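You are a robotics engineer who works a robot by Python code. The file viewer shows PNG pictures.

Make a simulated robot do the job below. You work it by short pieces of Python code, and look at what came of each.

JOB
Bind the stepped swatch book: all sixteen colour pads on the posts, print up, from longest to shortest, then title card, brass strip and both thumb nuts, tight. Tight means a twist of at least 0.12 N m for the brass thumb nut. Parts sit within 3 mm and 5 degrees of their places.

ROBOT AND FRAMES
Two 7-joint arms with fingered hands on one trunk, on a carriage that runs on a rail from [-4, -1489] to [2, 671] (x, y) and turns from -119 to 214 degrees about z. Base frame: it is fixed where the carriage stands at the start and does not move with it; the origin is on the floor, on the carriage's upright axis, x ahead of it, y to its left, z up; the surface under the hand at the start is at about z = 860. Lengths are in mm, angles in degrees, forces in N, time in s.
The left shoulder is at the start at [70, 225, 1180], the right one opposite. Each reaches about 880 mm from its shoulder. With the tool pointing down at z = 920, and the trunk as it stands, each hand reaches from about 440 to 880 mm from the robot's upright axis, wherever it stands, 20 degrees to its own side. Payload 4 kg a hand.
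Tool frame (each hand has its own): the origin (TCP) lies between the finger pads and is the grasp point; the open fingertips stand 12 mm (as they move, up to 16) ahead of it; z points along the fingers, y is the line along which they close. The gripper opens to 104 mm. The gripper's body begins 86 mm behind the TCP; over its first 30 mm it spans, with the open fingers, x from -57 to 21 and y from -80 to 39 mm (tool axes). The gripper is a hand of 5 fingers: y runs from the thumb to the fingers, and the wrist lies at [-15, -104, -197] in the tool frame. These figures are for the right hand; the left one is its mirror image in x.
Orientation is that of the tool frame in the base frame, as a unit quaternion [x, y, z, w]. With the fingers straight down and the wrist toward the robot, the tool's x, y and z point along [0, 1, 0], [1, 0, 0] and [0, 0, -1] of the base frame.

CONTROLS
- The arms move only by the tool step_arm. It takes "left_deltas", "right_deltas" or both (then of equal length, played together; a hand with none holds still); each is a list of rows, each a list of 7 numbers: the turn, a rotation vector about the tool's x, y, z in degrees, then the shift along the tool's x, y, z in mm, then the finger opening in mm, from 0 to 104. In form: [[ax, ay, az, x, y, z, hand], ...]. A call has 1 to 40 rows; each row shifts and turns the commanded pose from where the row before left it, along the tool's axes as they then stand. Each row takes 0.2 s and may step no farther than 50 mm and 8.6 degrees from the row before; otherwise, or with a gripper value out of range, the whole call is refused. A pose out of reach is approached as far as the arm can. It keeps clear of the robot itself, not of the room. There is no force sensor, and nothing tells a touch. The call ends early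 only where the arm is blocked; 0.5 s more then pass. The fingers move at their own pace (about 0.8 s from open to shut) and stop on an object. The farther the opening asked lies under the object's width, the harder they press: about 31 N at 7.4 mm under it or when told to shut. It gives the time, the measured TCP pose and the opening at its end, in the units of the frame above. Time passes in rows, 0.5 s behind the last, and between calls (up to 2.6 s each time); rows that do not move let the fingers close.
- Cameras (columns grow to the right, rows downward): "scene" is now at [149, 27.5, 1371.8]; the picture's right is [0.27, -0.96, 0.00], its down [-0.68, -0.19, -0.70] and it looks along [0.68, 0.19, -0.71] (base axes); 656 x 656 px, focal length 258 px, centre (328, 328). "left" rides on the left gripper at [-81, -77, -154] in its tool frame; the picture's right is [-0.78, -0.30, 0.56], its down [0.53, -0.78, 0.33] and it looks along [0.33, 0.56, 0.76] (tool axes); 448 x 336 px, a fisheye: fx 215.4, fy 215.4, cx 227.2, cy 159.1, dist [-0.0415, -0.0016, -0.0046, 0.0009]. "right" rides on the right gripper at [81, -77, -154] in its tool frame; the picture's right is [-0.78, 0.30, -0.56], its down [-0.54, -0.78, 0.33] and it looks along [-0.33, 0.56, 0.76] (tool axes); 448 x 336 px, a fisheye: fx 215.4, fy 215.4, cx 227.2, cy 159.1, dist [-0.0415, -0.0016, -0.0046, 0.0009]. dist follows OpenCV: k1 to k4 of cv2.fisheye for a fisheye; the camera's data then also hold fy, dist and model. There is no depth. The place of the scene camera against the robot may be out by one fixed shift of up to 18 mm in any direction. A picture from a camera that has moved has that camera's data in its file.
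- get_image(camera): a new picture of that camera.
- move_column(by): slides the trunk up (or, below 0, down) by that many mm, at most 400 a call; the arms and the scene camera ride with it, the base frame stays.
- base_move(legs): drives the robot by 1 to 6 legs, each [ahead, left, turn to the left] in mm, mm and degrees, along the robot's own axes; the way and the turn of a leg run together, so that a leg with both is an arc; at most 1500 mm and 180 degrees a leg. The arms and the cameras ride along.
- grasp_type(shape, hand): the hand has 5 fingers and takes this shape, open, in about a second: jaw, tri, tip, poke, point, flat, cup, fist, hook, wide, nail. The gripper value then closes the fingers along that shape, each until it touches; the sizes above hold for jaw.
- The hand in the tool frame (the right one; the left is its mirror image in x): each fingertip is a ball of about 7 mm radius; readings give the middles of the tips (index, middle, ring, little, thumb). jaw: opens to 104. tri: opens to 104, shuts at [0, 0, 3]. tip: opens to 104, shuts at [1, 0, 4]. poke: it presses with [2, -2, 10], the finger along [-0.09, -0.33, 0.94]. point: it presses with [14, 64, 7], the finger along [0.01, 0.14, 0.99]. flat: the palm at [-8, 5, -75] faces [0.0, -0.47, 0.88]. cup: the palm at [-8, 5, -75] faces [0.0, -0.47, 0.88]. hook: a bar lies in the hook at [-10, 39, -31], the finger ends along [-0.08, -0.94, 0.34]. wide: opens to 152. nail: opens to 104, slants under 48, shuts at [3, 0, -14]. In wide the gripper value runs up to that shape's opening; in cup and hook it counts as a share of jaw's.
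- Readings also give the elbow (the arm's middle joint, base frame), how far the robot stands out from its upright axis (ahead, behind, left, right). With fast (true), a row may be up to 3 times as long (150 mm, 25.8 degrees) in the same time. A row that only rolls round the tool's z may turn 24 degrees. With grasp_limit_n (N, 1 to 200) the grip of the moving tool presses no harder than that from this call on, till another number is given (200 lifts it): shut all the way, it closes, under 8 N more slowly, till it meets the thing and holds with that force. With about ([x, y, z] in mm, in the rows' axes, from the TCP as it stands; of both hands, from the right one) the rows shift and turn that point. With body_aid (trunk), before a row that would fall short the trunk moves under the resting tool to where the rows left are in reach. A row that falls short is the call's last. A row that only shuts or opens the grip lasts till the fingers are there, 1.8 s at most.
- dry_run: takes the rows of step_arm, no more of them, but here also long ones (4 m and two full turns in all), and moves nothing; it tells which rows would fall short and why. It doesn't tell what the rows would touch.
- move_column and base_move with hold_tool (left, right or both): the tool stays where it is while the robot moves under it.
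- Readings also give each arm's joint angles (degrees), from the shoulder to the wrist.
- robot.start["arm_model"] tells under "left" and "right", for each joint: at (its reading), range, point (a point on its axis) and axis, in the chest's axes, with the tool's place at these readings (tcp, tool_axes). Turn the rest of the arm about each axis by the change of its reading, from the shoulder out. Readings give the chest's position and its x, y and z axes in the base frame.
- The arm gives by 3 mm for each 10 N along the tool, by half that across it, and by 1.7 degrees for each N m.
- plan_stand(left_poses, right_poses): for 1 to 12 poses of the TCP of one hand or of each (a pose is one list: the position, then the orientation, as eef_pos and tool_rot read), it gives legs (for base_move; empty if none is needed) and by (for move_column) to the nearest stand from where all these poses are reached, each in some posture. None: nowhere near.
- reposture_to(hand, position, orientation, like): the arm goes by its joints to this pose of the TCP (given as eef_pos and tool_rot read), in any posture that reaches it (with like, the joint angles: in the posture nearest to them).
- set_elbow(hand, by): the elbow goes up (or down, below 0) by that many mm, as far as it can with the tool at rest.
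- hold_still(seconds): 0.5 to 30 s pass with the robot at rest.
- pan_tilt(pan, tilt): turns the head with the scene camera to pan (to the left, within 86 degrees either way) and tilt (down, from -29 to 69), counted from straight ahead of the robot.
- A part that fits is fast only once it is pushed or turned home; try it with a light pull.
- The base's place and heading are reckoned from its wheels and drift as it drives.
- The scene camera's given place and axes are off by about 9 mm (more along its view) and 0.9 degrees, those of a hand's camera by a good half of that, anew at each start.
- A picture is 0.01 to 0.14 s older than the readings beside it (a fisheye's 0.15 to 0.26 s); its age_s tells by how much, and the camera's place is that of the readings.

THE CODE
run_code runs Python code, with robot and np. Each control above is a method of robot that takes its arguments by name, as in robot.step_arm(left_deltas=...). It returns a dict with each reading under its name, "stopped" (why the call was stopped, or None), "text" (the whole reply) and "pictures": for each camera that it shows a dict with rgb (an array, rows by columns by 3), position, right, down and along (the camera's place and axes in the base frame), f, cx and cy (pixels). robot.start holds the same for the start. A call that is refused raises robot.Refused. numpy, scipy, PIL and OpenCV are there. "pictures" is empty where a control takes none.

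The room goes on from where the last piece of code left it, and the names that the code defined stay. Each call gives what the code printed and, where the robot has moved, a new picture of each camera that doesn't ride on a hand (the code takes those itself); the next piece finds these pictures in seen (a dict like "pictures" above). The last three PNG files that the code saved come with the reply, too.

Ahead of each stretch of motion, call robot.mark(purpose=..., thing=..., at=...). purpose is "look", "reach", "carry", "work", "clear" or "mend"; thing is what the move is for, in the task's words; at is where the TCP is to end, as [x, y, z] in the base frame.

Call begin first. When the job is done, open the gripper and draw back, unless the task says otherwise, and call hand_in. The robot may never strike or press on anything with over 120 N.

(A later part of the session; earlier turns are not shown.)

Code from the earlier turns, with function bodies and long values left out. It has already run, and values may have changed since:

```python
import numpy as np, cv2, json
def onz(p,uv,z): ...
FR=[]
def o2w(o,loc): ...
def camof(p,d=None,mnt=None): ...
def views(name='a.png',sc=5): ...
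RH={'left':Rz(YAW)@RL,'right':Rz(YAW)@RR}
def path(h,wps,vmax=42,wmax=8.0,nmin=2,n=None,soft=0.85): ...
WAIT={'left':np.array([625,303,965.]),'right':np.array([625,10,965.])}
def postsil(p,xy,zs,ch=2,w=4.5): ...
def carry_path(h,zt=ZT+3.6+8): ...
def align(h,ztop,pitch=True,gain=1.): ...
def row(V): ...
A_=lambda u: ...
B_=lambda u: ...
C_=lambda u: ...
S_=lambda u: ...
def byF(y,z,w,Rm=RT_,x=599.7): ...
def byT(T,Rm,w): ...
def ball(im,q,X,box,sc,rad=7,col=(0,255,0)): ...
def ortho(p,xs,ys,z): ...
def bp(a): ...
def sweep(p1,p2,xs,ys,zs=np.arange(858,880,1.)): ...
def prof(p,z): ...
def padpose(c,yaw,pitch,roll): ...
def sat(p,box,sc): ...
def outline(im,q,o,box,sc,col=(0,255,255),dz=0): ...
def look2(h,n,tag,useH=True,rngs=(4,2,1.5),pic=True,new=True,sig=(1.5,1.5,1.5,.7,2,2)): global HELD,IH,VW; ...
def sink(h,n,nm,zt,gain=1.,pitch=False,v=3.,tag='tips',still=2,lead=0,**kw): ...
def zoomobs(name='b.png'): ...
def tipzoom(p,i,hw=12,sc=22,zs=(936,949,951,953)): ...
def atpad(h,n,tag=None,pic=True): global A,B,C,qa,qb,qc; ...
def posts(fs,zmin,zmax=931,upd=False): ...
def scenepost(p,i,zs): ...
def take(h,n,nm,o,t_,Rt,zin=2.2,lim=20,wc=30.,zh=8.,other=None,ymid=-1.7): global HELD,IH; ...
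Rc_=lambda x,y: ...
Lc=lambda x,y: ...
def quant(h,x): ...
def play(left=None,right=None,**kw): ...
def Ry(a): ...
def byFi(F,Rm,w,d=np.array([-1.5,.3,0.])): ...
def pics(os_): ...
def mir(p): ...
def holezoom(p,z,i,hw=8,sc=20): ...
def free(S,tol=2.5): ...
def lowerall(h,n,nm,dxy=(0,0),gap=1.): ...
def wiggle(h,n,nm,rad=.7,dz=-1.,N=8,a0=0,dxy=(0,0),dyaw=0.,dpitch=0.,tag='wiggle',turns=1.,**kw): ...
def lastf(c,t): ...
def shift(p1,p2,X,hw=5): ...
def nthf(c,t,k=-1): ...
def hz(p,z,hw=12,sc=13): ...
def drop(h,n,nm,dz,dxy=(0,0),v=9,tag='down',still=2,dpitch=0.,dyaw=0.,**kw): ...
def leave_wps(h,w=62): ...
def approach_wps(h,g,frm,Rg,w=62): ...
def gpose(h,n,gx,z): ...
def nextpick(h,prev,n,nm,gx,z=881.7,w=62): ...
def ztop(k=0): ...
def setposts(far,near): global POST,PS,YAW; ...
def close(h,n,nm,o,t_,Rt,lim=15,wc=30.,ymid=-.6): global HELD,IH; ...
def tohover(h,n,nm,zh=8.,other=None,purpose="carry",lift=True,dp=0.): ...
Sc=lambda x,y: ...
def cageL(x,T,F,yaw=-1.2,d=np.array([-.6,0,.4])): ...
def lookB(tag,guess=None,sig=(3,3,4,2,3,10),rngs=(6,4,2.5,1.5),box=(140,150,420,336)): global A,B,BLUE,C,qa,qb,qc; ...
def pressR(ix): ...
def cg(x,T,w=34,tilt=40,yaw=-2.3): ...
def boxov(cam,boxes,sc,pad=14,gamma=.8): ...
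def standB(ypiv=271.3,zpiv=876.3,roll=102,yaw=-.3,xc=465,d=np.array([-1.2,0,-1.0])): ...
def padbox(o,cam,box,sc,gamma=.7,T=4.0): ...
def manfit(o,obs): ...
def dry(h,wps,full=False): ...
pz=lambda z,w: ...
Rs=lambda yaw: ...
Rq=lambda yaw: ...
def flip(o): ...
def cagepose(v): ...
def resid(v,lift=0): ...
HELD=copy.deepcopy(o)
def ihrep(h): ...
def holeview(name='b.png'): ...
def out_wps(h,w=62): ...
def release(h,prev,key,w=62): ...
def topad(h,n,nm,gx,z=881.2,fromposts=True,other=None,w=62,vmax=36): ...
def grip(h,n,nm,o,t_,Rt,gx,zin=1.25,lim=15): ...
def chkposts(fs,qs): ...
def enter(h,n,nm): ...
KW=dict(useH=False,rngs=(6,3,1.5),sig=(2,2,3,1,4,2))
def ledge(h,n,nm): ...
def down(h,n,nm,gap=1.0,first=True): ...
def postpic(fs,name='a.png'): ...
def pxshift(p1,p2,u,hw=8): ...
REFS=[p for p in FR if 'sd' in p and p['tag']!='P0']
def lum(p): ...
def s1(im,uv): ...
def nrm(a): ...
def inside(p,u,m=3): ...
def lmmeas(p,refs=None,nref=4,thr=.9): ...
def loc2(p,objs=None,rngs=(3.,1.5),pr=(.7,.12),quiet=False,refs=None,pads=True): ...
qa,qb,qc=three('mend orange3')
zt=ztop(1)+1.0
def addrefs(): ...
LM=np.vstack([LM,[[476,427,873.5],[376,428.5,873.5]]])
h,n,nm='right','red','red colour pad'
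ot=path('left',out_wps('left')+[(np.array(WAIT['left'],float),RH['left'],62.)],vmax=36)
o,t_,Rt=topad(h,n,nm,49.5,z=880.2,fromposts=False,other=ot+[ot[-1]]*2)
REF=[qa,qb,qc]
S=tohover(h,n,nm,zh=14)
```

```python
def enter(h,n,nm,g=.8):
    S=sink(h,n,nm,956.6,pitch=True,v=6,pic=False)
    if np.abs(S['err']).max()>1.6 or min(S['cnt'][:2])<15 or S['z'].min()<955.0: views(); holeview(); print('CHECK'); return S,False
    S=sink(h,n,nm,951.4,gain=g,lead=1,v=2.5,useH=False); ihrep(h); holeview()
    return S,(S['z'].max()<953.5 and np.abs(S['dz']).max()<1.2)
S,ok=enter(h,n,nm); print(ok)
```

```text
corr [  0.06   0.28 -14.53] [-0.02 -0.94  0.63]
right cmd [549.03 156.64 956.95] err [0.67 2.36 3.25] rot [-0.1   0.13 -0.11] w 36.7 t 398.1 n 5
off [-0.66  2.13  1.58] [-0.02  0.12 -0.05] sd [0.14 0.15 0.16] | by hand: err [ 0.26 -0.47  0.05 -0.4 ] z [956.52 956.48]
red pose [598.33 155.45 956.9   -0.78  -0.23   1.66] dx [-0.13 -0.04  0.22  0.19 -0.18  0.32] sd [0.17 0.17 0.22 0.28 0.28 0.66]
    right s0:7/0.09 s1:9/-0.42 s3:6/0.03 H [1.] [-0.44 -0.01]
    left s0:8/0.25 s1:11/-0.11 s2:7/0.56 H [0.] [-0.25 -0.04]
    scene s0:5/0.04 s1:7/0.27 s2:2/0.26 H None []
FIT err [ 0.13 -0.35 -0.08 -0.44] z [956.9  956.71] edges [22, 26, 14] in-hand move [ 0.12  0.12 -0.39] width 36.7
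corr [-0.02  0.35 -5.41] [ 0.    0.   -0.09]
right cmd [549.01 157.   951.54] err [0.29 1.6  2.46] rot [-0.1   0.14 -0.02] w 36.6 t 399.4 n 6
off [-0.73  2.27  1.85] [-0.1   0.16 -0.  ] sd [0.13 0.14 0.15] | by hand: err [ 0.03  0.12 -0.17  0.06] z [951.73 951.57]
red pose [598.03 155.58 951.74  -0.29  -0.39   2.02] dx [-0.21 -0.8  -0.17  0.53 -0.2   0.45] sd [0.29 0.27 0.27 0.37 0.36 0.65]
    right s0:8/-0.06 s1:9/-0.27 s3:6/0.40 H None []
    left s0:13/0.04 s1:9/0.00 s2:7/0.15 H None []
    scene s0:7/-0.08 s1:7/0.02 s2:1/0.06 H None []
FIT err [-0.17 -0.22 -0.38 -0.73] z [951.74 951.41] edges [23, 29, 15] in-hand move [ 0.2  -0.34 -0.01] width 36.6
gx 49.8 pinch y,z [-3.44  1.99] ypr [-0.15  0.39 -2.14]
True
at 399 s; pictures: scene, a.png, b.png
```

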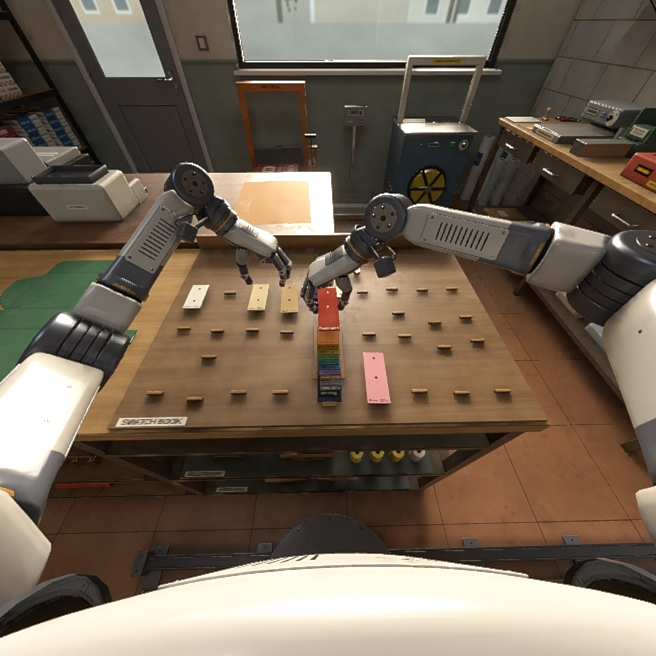

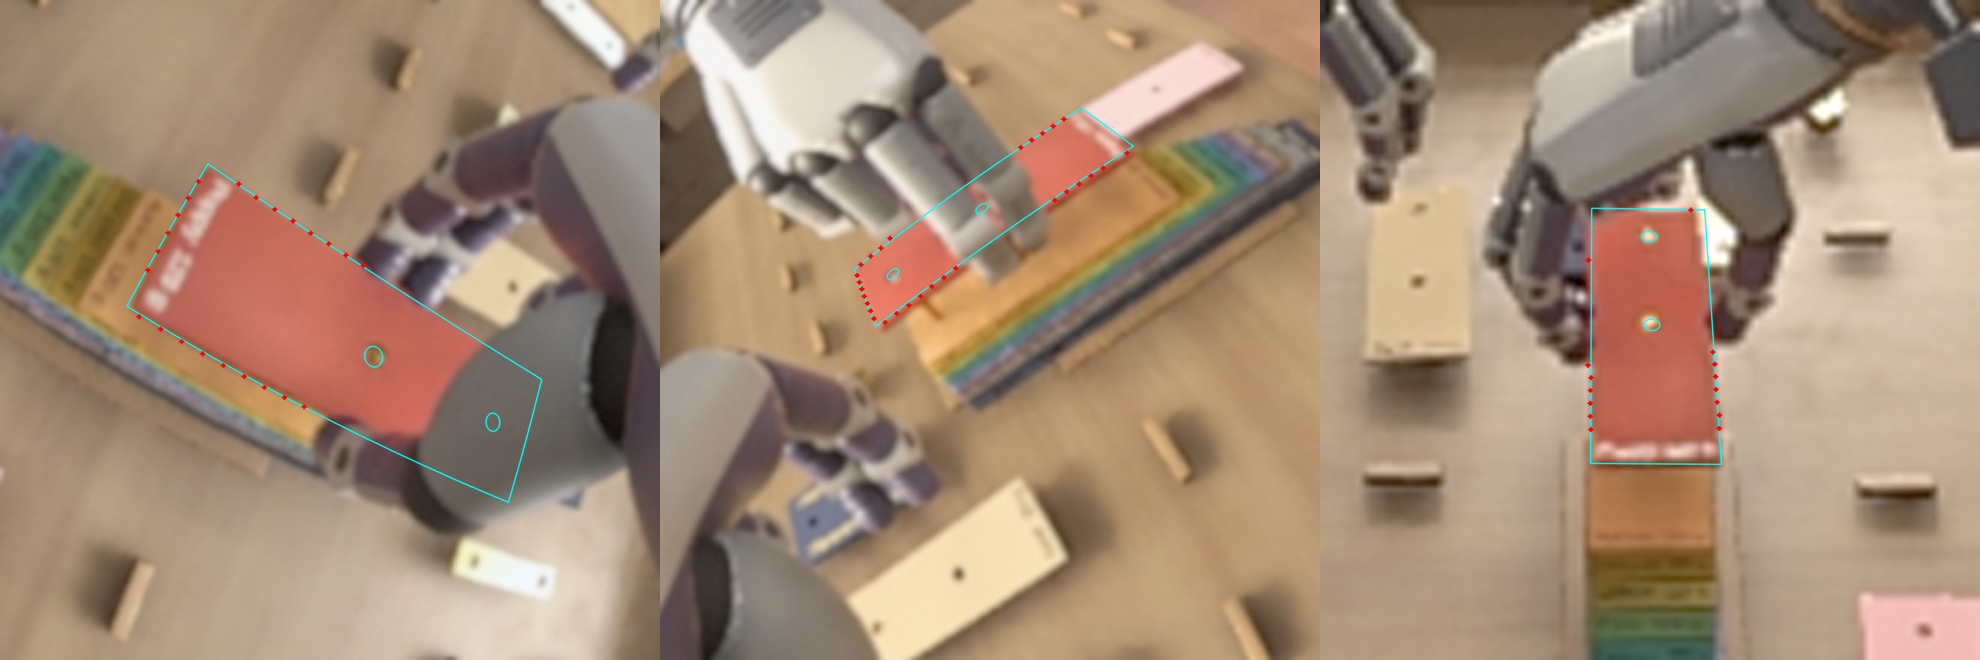

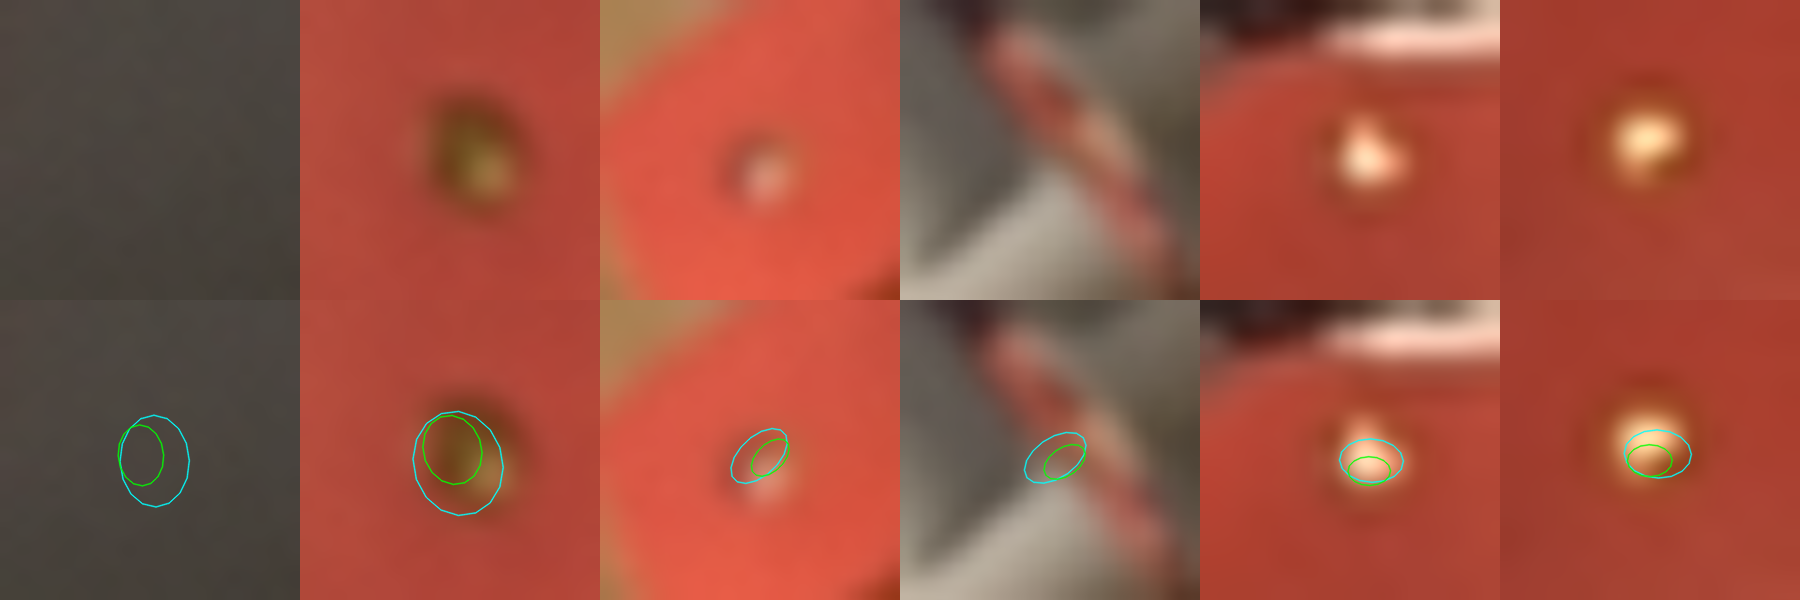

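```python
def ledge(h,n,nm):
    S=sink(h,n,nm,936.0,gain=.6,v=6,tag='ledge',pic=False,**KW); ihrep(h)
    if not free(S,2.5) or np.abs(S['err']).max()>1.2: views(); holeview(); print('CHECK'); return S,False
    S=sink(h,n,nm,931.6,gain=.75,pitch=True,lead=1,v=1.1,tag='past',**KW); ihrep(h); holeview()
    return S,(S['z'].max()<933.4 and min(S['cnt'][:2])>=15)
S,ok=ledge(h,n,nm); print(ok)
```

```text
corr [  0.19   0.45 -15.58] [ 0.   -0.   -0.36]
right cmd [549.2  157.44 935.97] err [-0.3   1.76  1.53] rot [ 0.02  0.13 -0.  ] w 36.6 t 400.5 n 5
off [-1.17  2.28  1.86] [-0.05  0.02  0.05] sd [0.13 0.16 0.23] | by hand: err [-0.43 -0.04 -0.64 -0.28] z [936.29 935.85]
red pose [598.08 157.49 936.38  -0.02  -1.3   -1.02] dx [ 0.32  1.22 -0.58  0.59 -0.77 -3.09] sd [0.44 0.32 0.4  0.46 0.57 0.79]
    right s0:8/0.16 s1:7/0.62 s3:1/0.24 H None []
    left s0:12/0.23 s1:6/0.03 s2:7/0.02 H None []
    scene s0:6/0.13 s1:8/0.15 H None []
FIT err [-0.12  1.69 -0.32  0.96] z [936.38 935.29] edges [16, 25, 14] in-hand move [-0.29  1.73 -0.09] width 36.6
gx 50.0 pinch y,z [-2.22  2.58] ypr [-0.74 -0.38  0.95]
CHECK
False
at 401 s; pictures: scene, a.png, b.png
```

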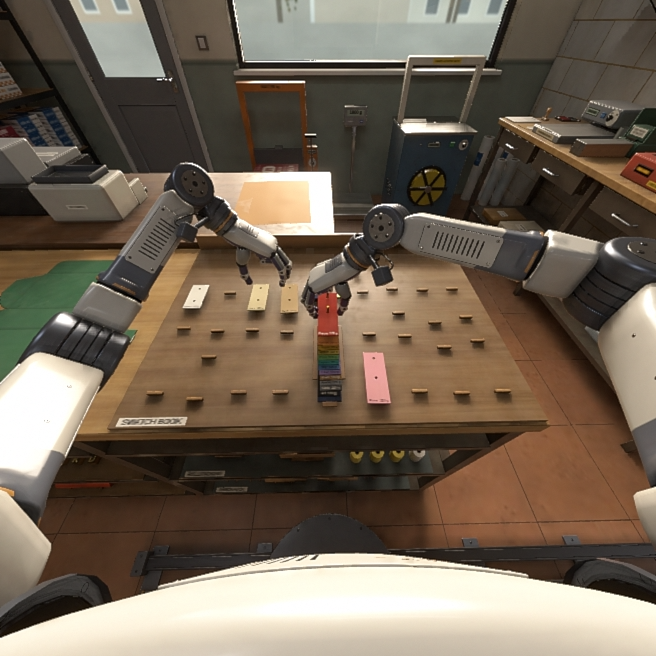

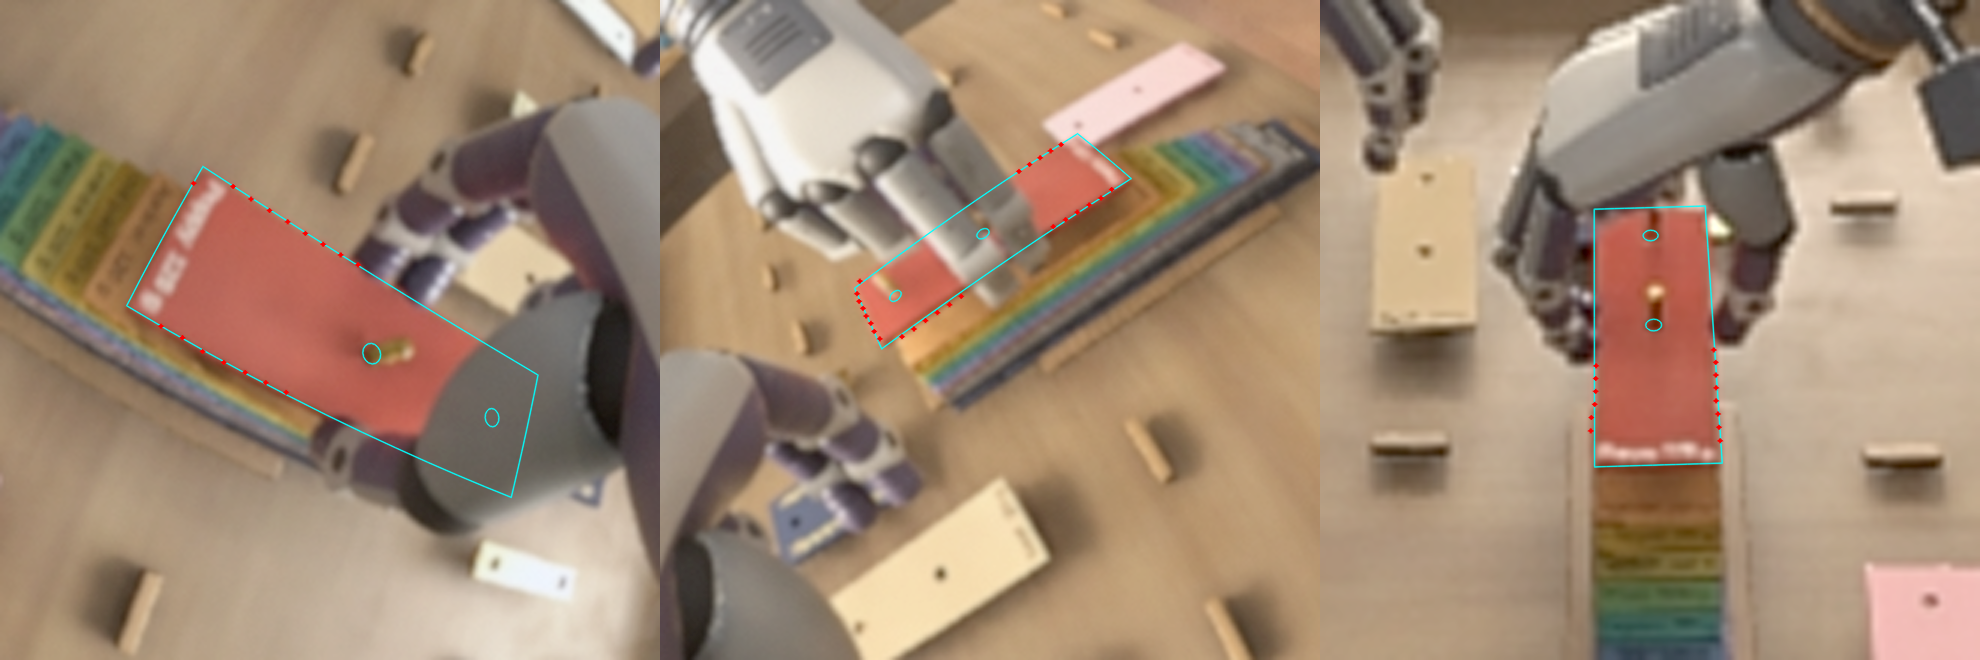

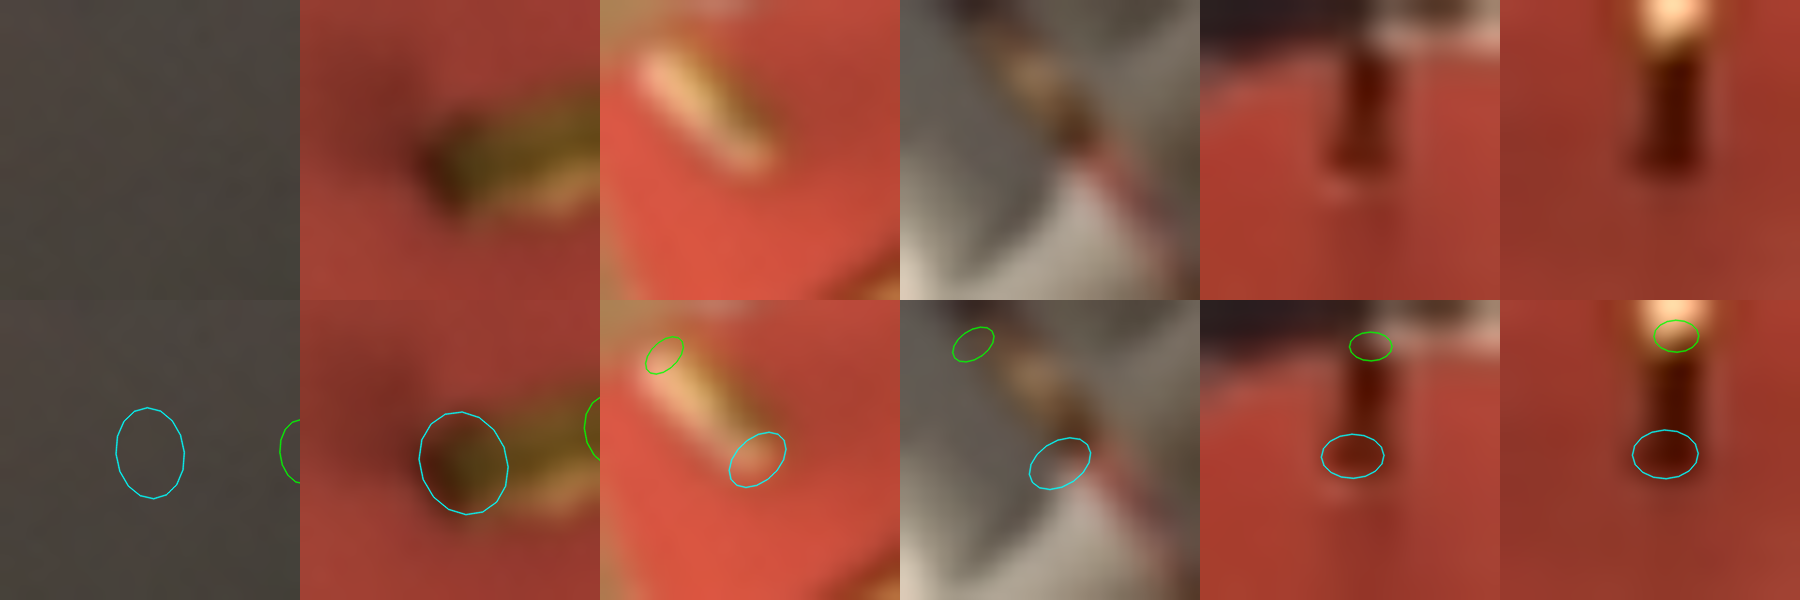

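```python
S=drop(h,n,nm,-4.3,dxy=(.2,-.6),dyaw=-.3,dpitch=.8,v=.9,tag='past',rngs=(4,2,1.5),sig=(1,1,2,1,3,1.5)); ihrep(h); holeview()
```

```text
right cmd [549.4  156.84 931.67] err [-0.1   1.56  1.63] rot [ 0.02 -0.21 -0.27] w 36.6 t 402.0 n 7
off [-0.7   2.48  1.83] [ 0.03 -0.4  -0.12] sd [0.13 0.15 0.24] | by hand: err [0.51 0.88 0.31 0.54] z [931.72 930.95]
red pose [598.65 156.44 930.29  -0.88   0.29  -0.65] dx [-0.07  0.11 -0.38 -0.39  1.21  0.29] sd [0.37 0.32 0.39 0.47 0.51 0.73]
    right s0:7/0.04 s1:8/0.17 s3:4/1.06 H None []
    left s0:10/0.27 s1:6/0.11 s2:7/0.20 H None []
    scene s0:5/-0.12 s1:7/-0.08 s2:1/-0.16 H None []
FIT err [0.45 0.64 0.24 0.63] z [930.29 930.53] edges [19, 23, 13] in-hand move [ 0.07 -0.24  1.43] width 36.6
gx 50.0 pinch y,z [-2.11  2.95] ypr [-0.34  0.82  0.66]
at 402 s; pictures: scene, a.png, b.png
```

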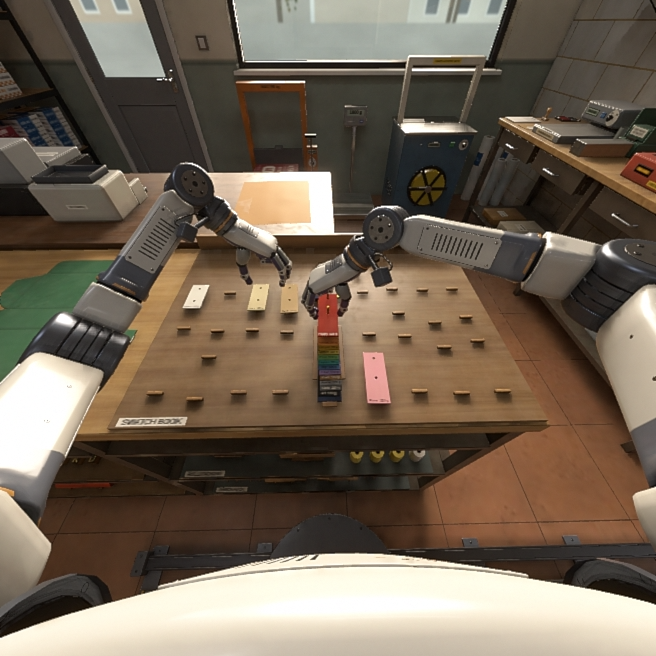

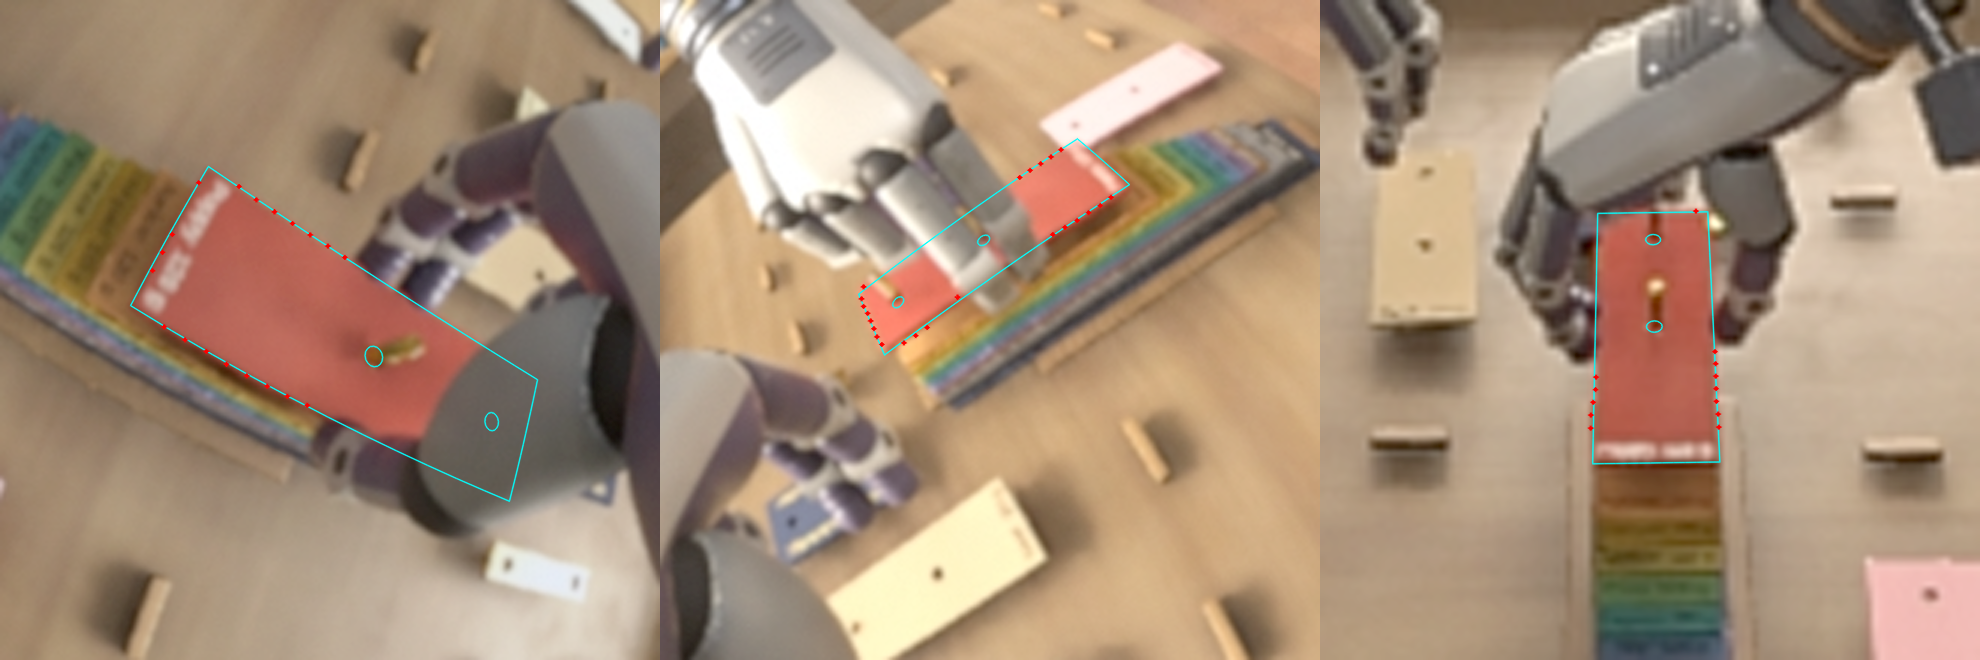

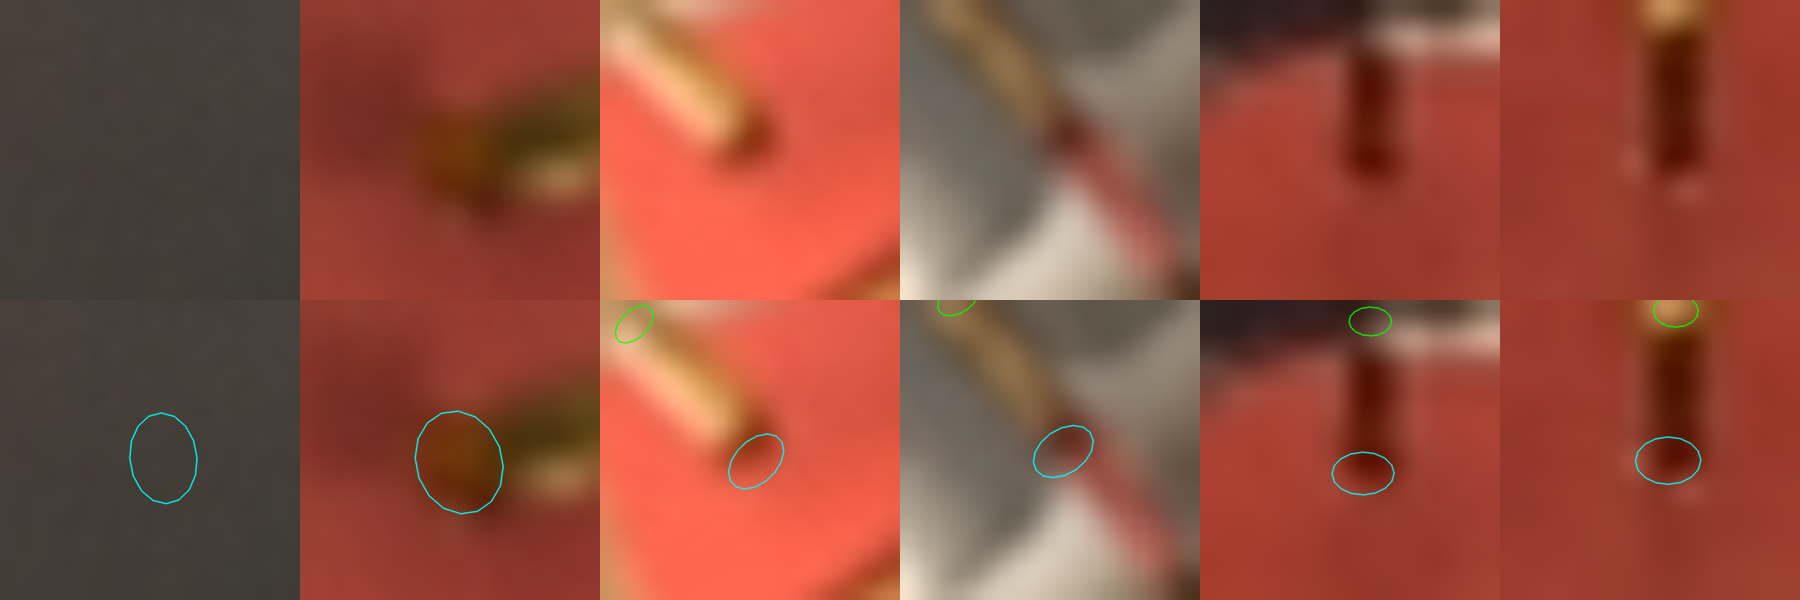

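```python
zt=ztop(1)+1.0
S=drop(h,n,nm,zt-931.2,dxy=(-.2,-.3),v=4,rngs=(4,2,1.5),sig=(1,1,2,1,3,1.5)); ihrep(h); print('want',zt,'tail',o2w(HELD,[HELD['e']-HELD['L'],0,0])[2])
```

```text
right cmd [549.2  156.54 921.67] err [0.5  1.46 1.63] rot [ 0.02 -0.21 -0.27] w 36.5 t 403.1 n 5
off [-0.06  2.52  1.77] [-0.12 -0.21 -0.15] sd [0.13 0.14 0.25] | by hand: err [0.87 0.35 0.67 0.37] z [920.08 920.47]
red pose [598.07 155.43 922.59  -1.26  -1.33  -0.51] dx [-0.99 -0.42  0.95 -0.35 -1.79  0.28] sd [0.44 0.31 0.38 0.45 0.54 0.75]
    right s0:8/0.19 s1:8/0.58 H None []
    left s0:12/0.90 s1:6/0.13 s2:7/0.27 H None []
    scene s0:5/-0.79 s1:7/-0.06 H None []
FIT err [-0.13 -0.37 -0.32 -0.06] z [922.59 921.47] edges [16, 25, 12] in-hand move [ 0.98 -0.75 -2.52] width 36.5
gx 49.0 pinch y,z [-2.55  1.98] ypr [ 0.01 -0.97  0.37]
want 921.2 tail 919.9301370691558
at 403 s; pictures: scene, a.png
```

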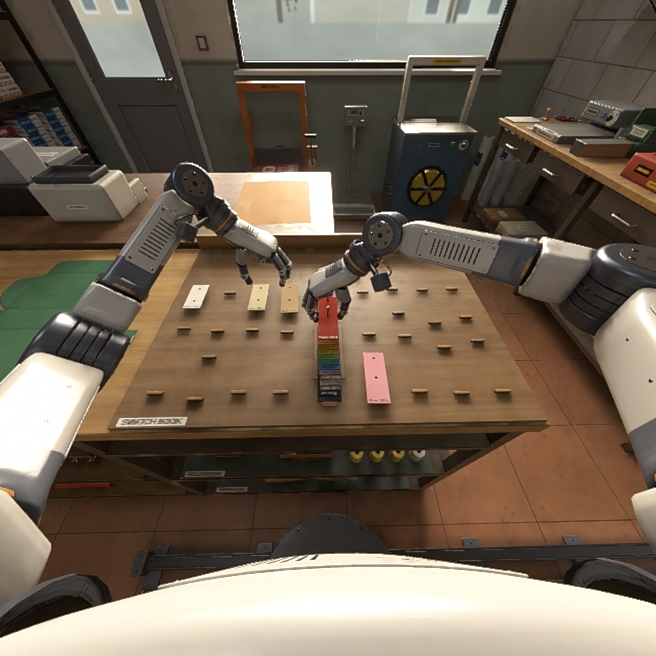

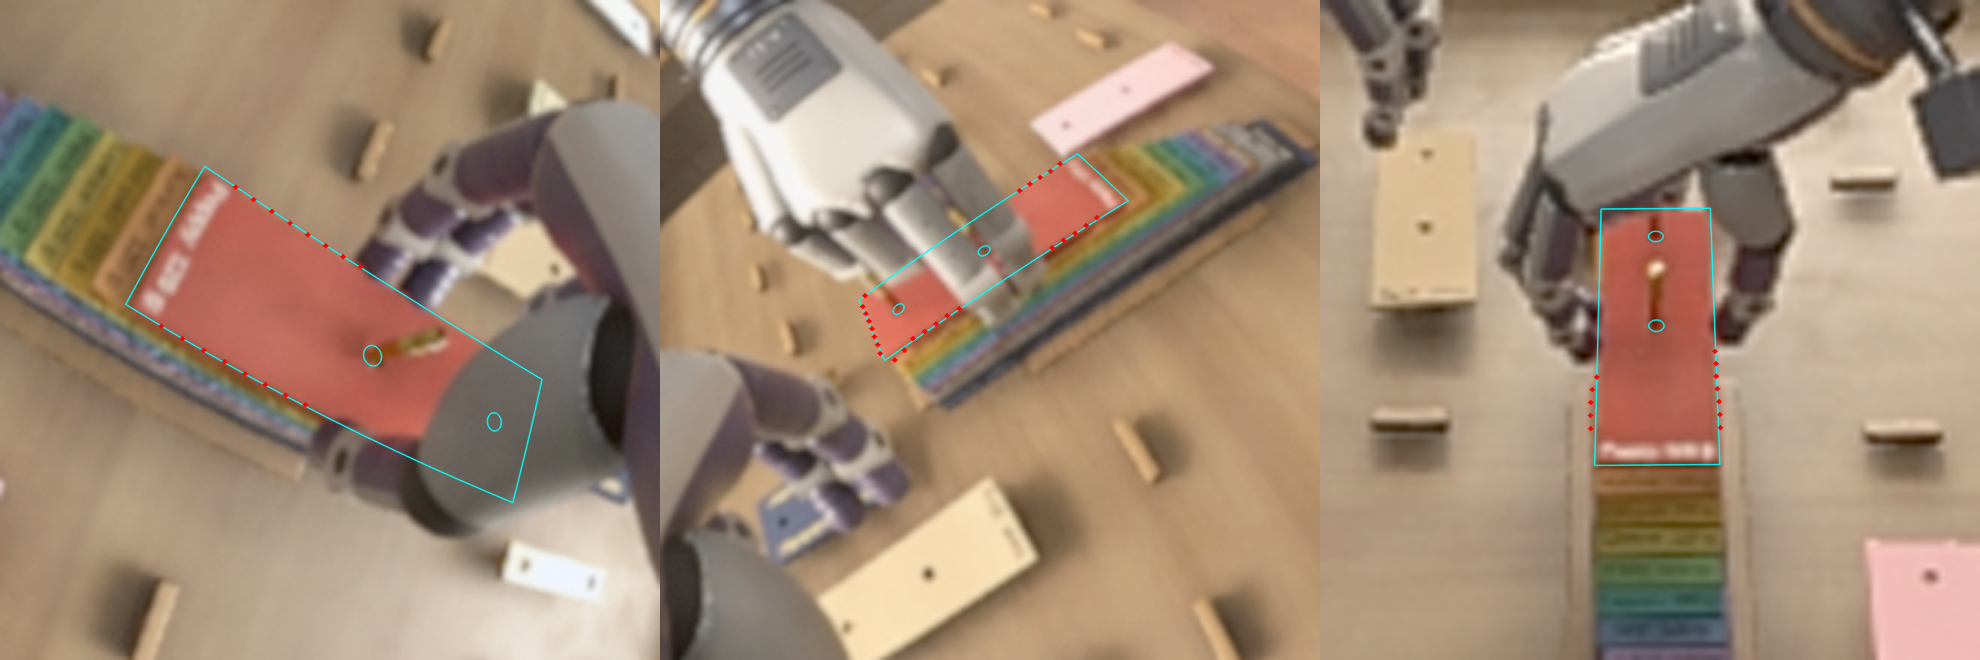

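```python
release('right','red colour pad','red')
LM=np.vstack([LM,onz(camof(VW[2]),np.array([[392.,290.],[398.,313.]]),873.5)]); print(LM[-2:],addrefs())
h,n,nm='right','pink','pink colour pad'
o,t_,Rt=topad(h,n,nm,44.5,z=880.5)
chkposts([qa,qb],qc)
postpic([REF[2],qc],'b.png')
```

```text
right cmd [549.2  156.54 921.67] err [0.4  1.16 1.53] rot [ 0.02 -0.21 -0.27] w 64.6 t 404.4 n 1
[[688.77 -29.34 873.5 ]
 [599.56 -28.25 873.5 ]] 20
right cmd [415.52  60.16 881.1 ] err [-0.72  2.24  3.3 ] rot [ 0.11 -0.   -0.08] w 64.6 t 407.4 n 14
right at pink d [-1.54  0.75 -1.02 -0.27 -0.05 -0.12] sd [0.27 0.31 0.57 0.12 0.16 0.08] n 41 lm 2 rms 0.51
left at pink d [ 0.55 -0.88  1.31  0.08 -0.06 -0.06] sd [0.13 0.12 0.16 0.05 0.06 0.02] n 110 lm 7 rms 0.46
scene at pink d [ 0.01  0.55  0.2  -0.04  0.02 -0.02] sd [0.33 0.45 0.29 0.03 0.04 0.02] n 190 lm 15 rms 0.28
off [-2.77  2.61  1.9 ]
pink pose [458.63  57.19 880.1   -2.13  -0.07   0.15] dx [ 0.31 -0.07  0.09 -0.04  0.01  0.03] sd [0.29 0.29 0.23 0.31 0.17 0.29]
    right s0:12/-0.09 s1:8/-0.05 s3:7/-0.05 H None []
    left s0:9/-0.14 s1:6/0.02 s2:7/-0.33 s3:7/-0.09 H None []
    scene s0:13/-0.03 s1:14/-0.13 s3:7/0.08 H None []
in hand [-46.05  -3.92   2.96]
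post 0 shift [-0.12 -0.02]  left(4) -0.13 along (0.98,0.21);
post 1 shift [ 0.02 -0.  ]  left(4) 0.02 along (1.00,-0.00);
scene y: far -0.25 [-0.2 -0.3 -0.3 -0.3 -0.3 -0.2 -0.2 -0.2]  near 0.0 [ 0.1  0.  -0.  -0.1 -0.1 -0.1 -0.   0. ]
at 407 s; pictures: scene, a.png, b.png
```

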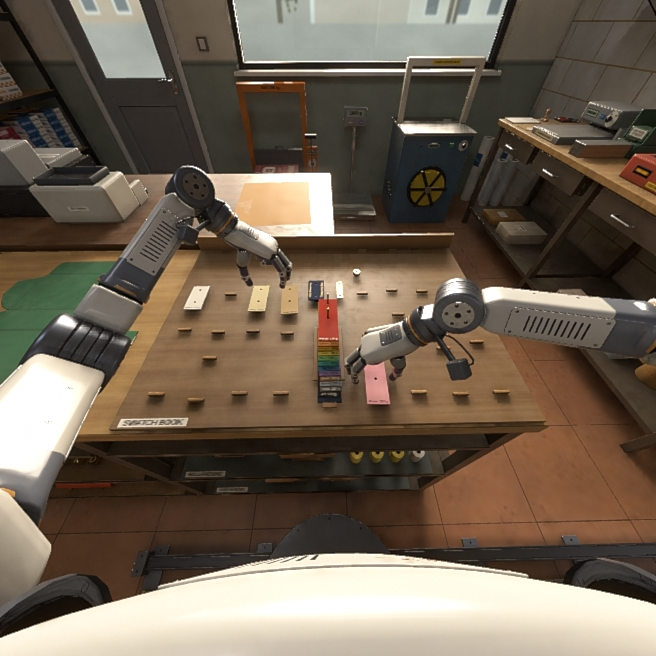

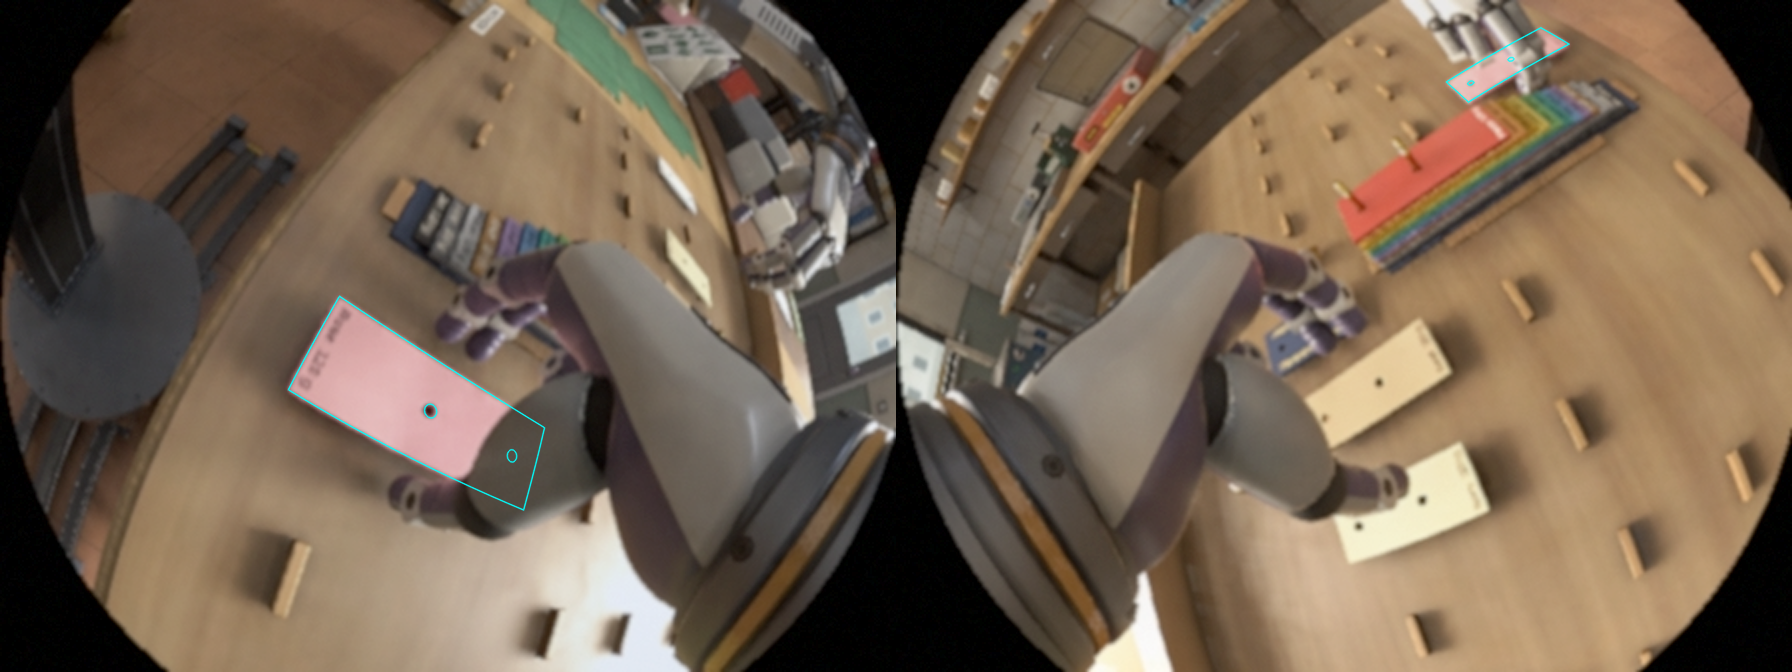

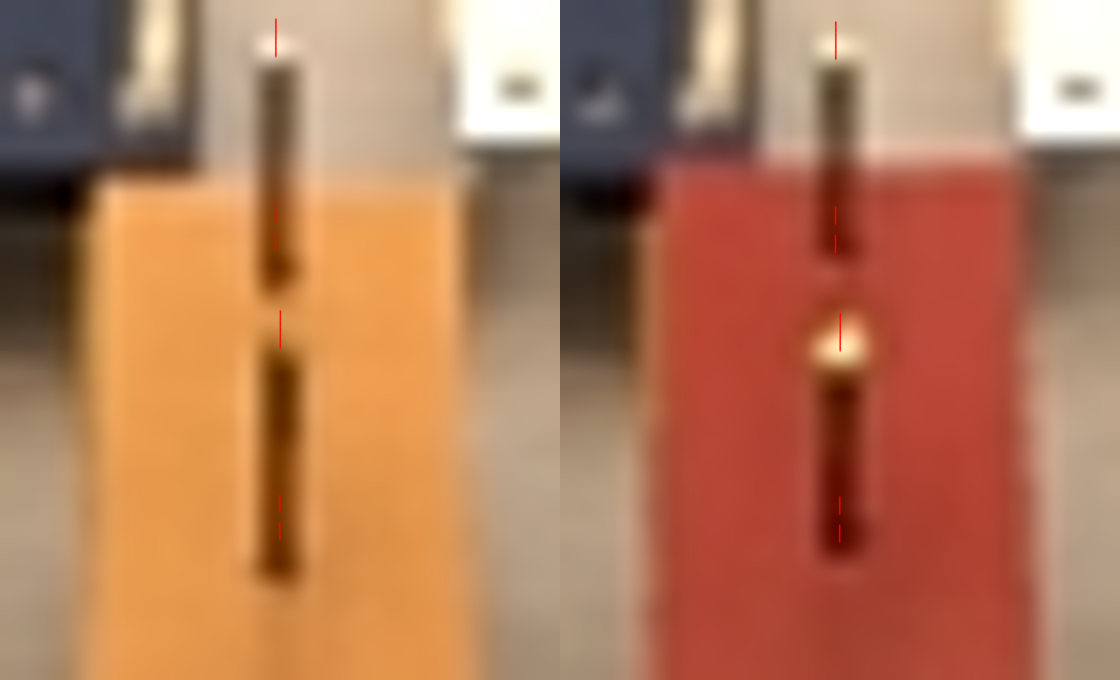

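```python
REF=[qa,qb,qc]
grip(h,n,nm,o,t_,Rt,44.5,zin=1.3)
S=tohover(h,n,nm,zh=14); ihrep(h); holeview()
```

```text
trim [-0.08 -2.27 -1.66]
right cmd [415.44  57.89 879.44] err [-0.04  2.61  1.86] rot [ 0.11 -0.   -0.08] w 64.6 t 408.1 n 3
now [-1.08 -1.71  0.88]
right cmd [415.44  57.89 879.44] err [0.06 2.51 1.86] rot [ 0.11 -0.   -0.08] w 39.9 t 409.4 n 1
[[8.9, 26.4, 4.2], [-8.5, 25.9, 2.9], [-24.6, -7.0, -60.0], [-34.9, -8.0, -66.6], [0.0, -29.8, 3.5]]
right cmd [553.75 156.19 970.29] err [-0.65  1.21  0.81] rot [ 0.    0.23 -0.16] w 39.5 t 412.2 n 13
off [-1.18  1.    0.86] [ 0.11  0.16 -0.06] sd [0.19 0.18 0.18] | by hand: err [-0.08 -0.85 -0.29 -0.79] z [970.12 970.28]
pink pose [597.56 153.97 969.83  -1.58   1.61   0.63] dx [-0.53 -0.49  0.84 -0.63  1.43  0.28] sd [0.16 0.17 0.2  0.31 0.28 0.67]
    right s0:7/0.08 s1:8/0.28 s3:7/1.01 H [1.] [-0.06 -0.09]
    left s0:10/0.28 s1:7/0.07 s3:7/0.10 H [0.] [-0.48  0.31]
    scene s0:10/-0.06 s1:6/0.30 s2:3/-0.10 s3:7/0.23 H None []
FIT err [-0.64 -1.83 -0.82 -1.25] z [969.83 971.19] edges [22, 24, 26] in-hand move [ 0.54 -1.    0.3 ] width 39.5
gx 45.1 pinch y,z [-1.99  0.05] ypr [ 0.65  1.45 -0.52]
at 412 s; pictures: scene, a.png, b.png
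```

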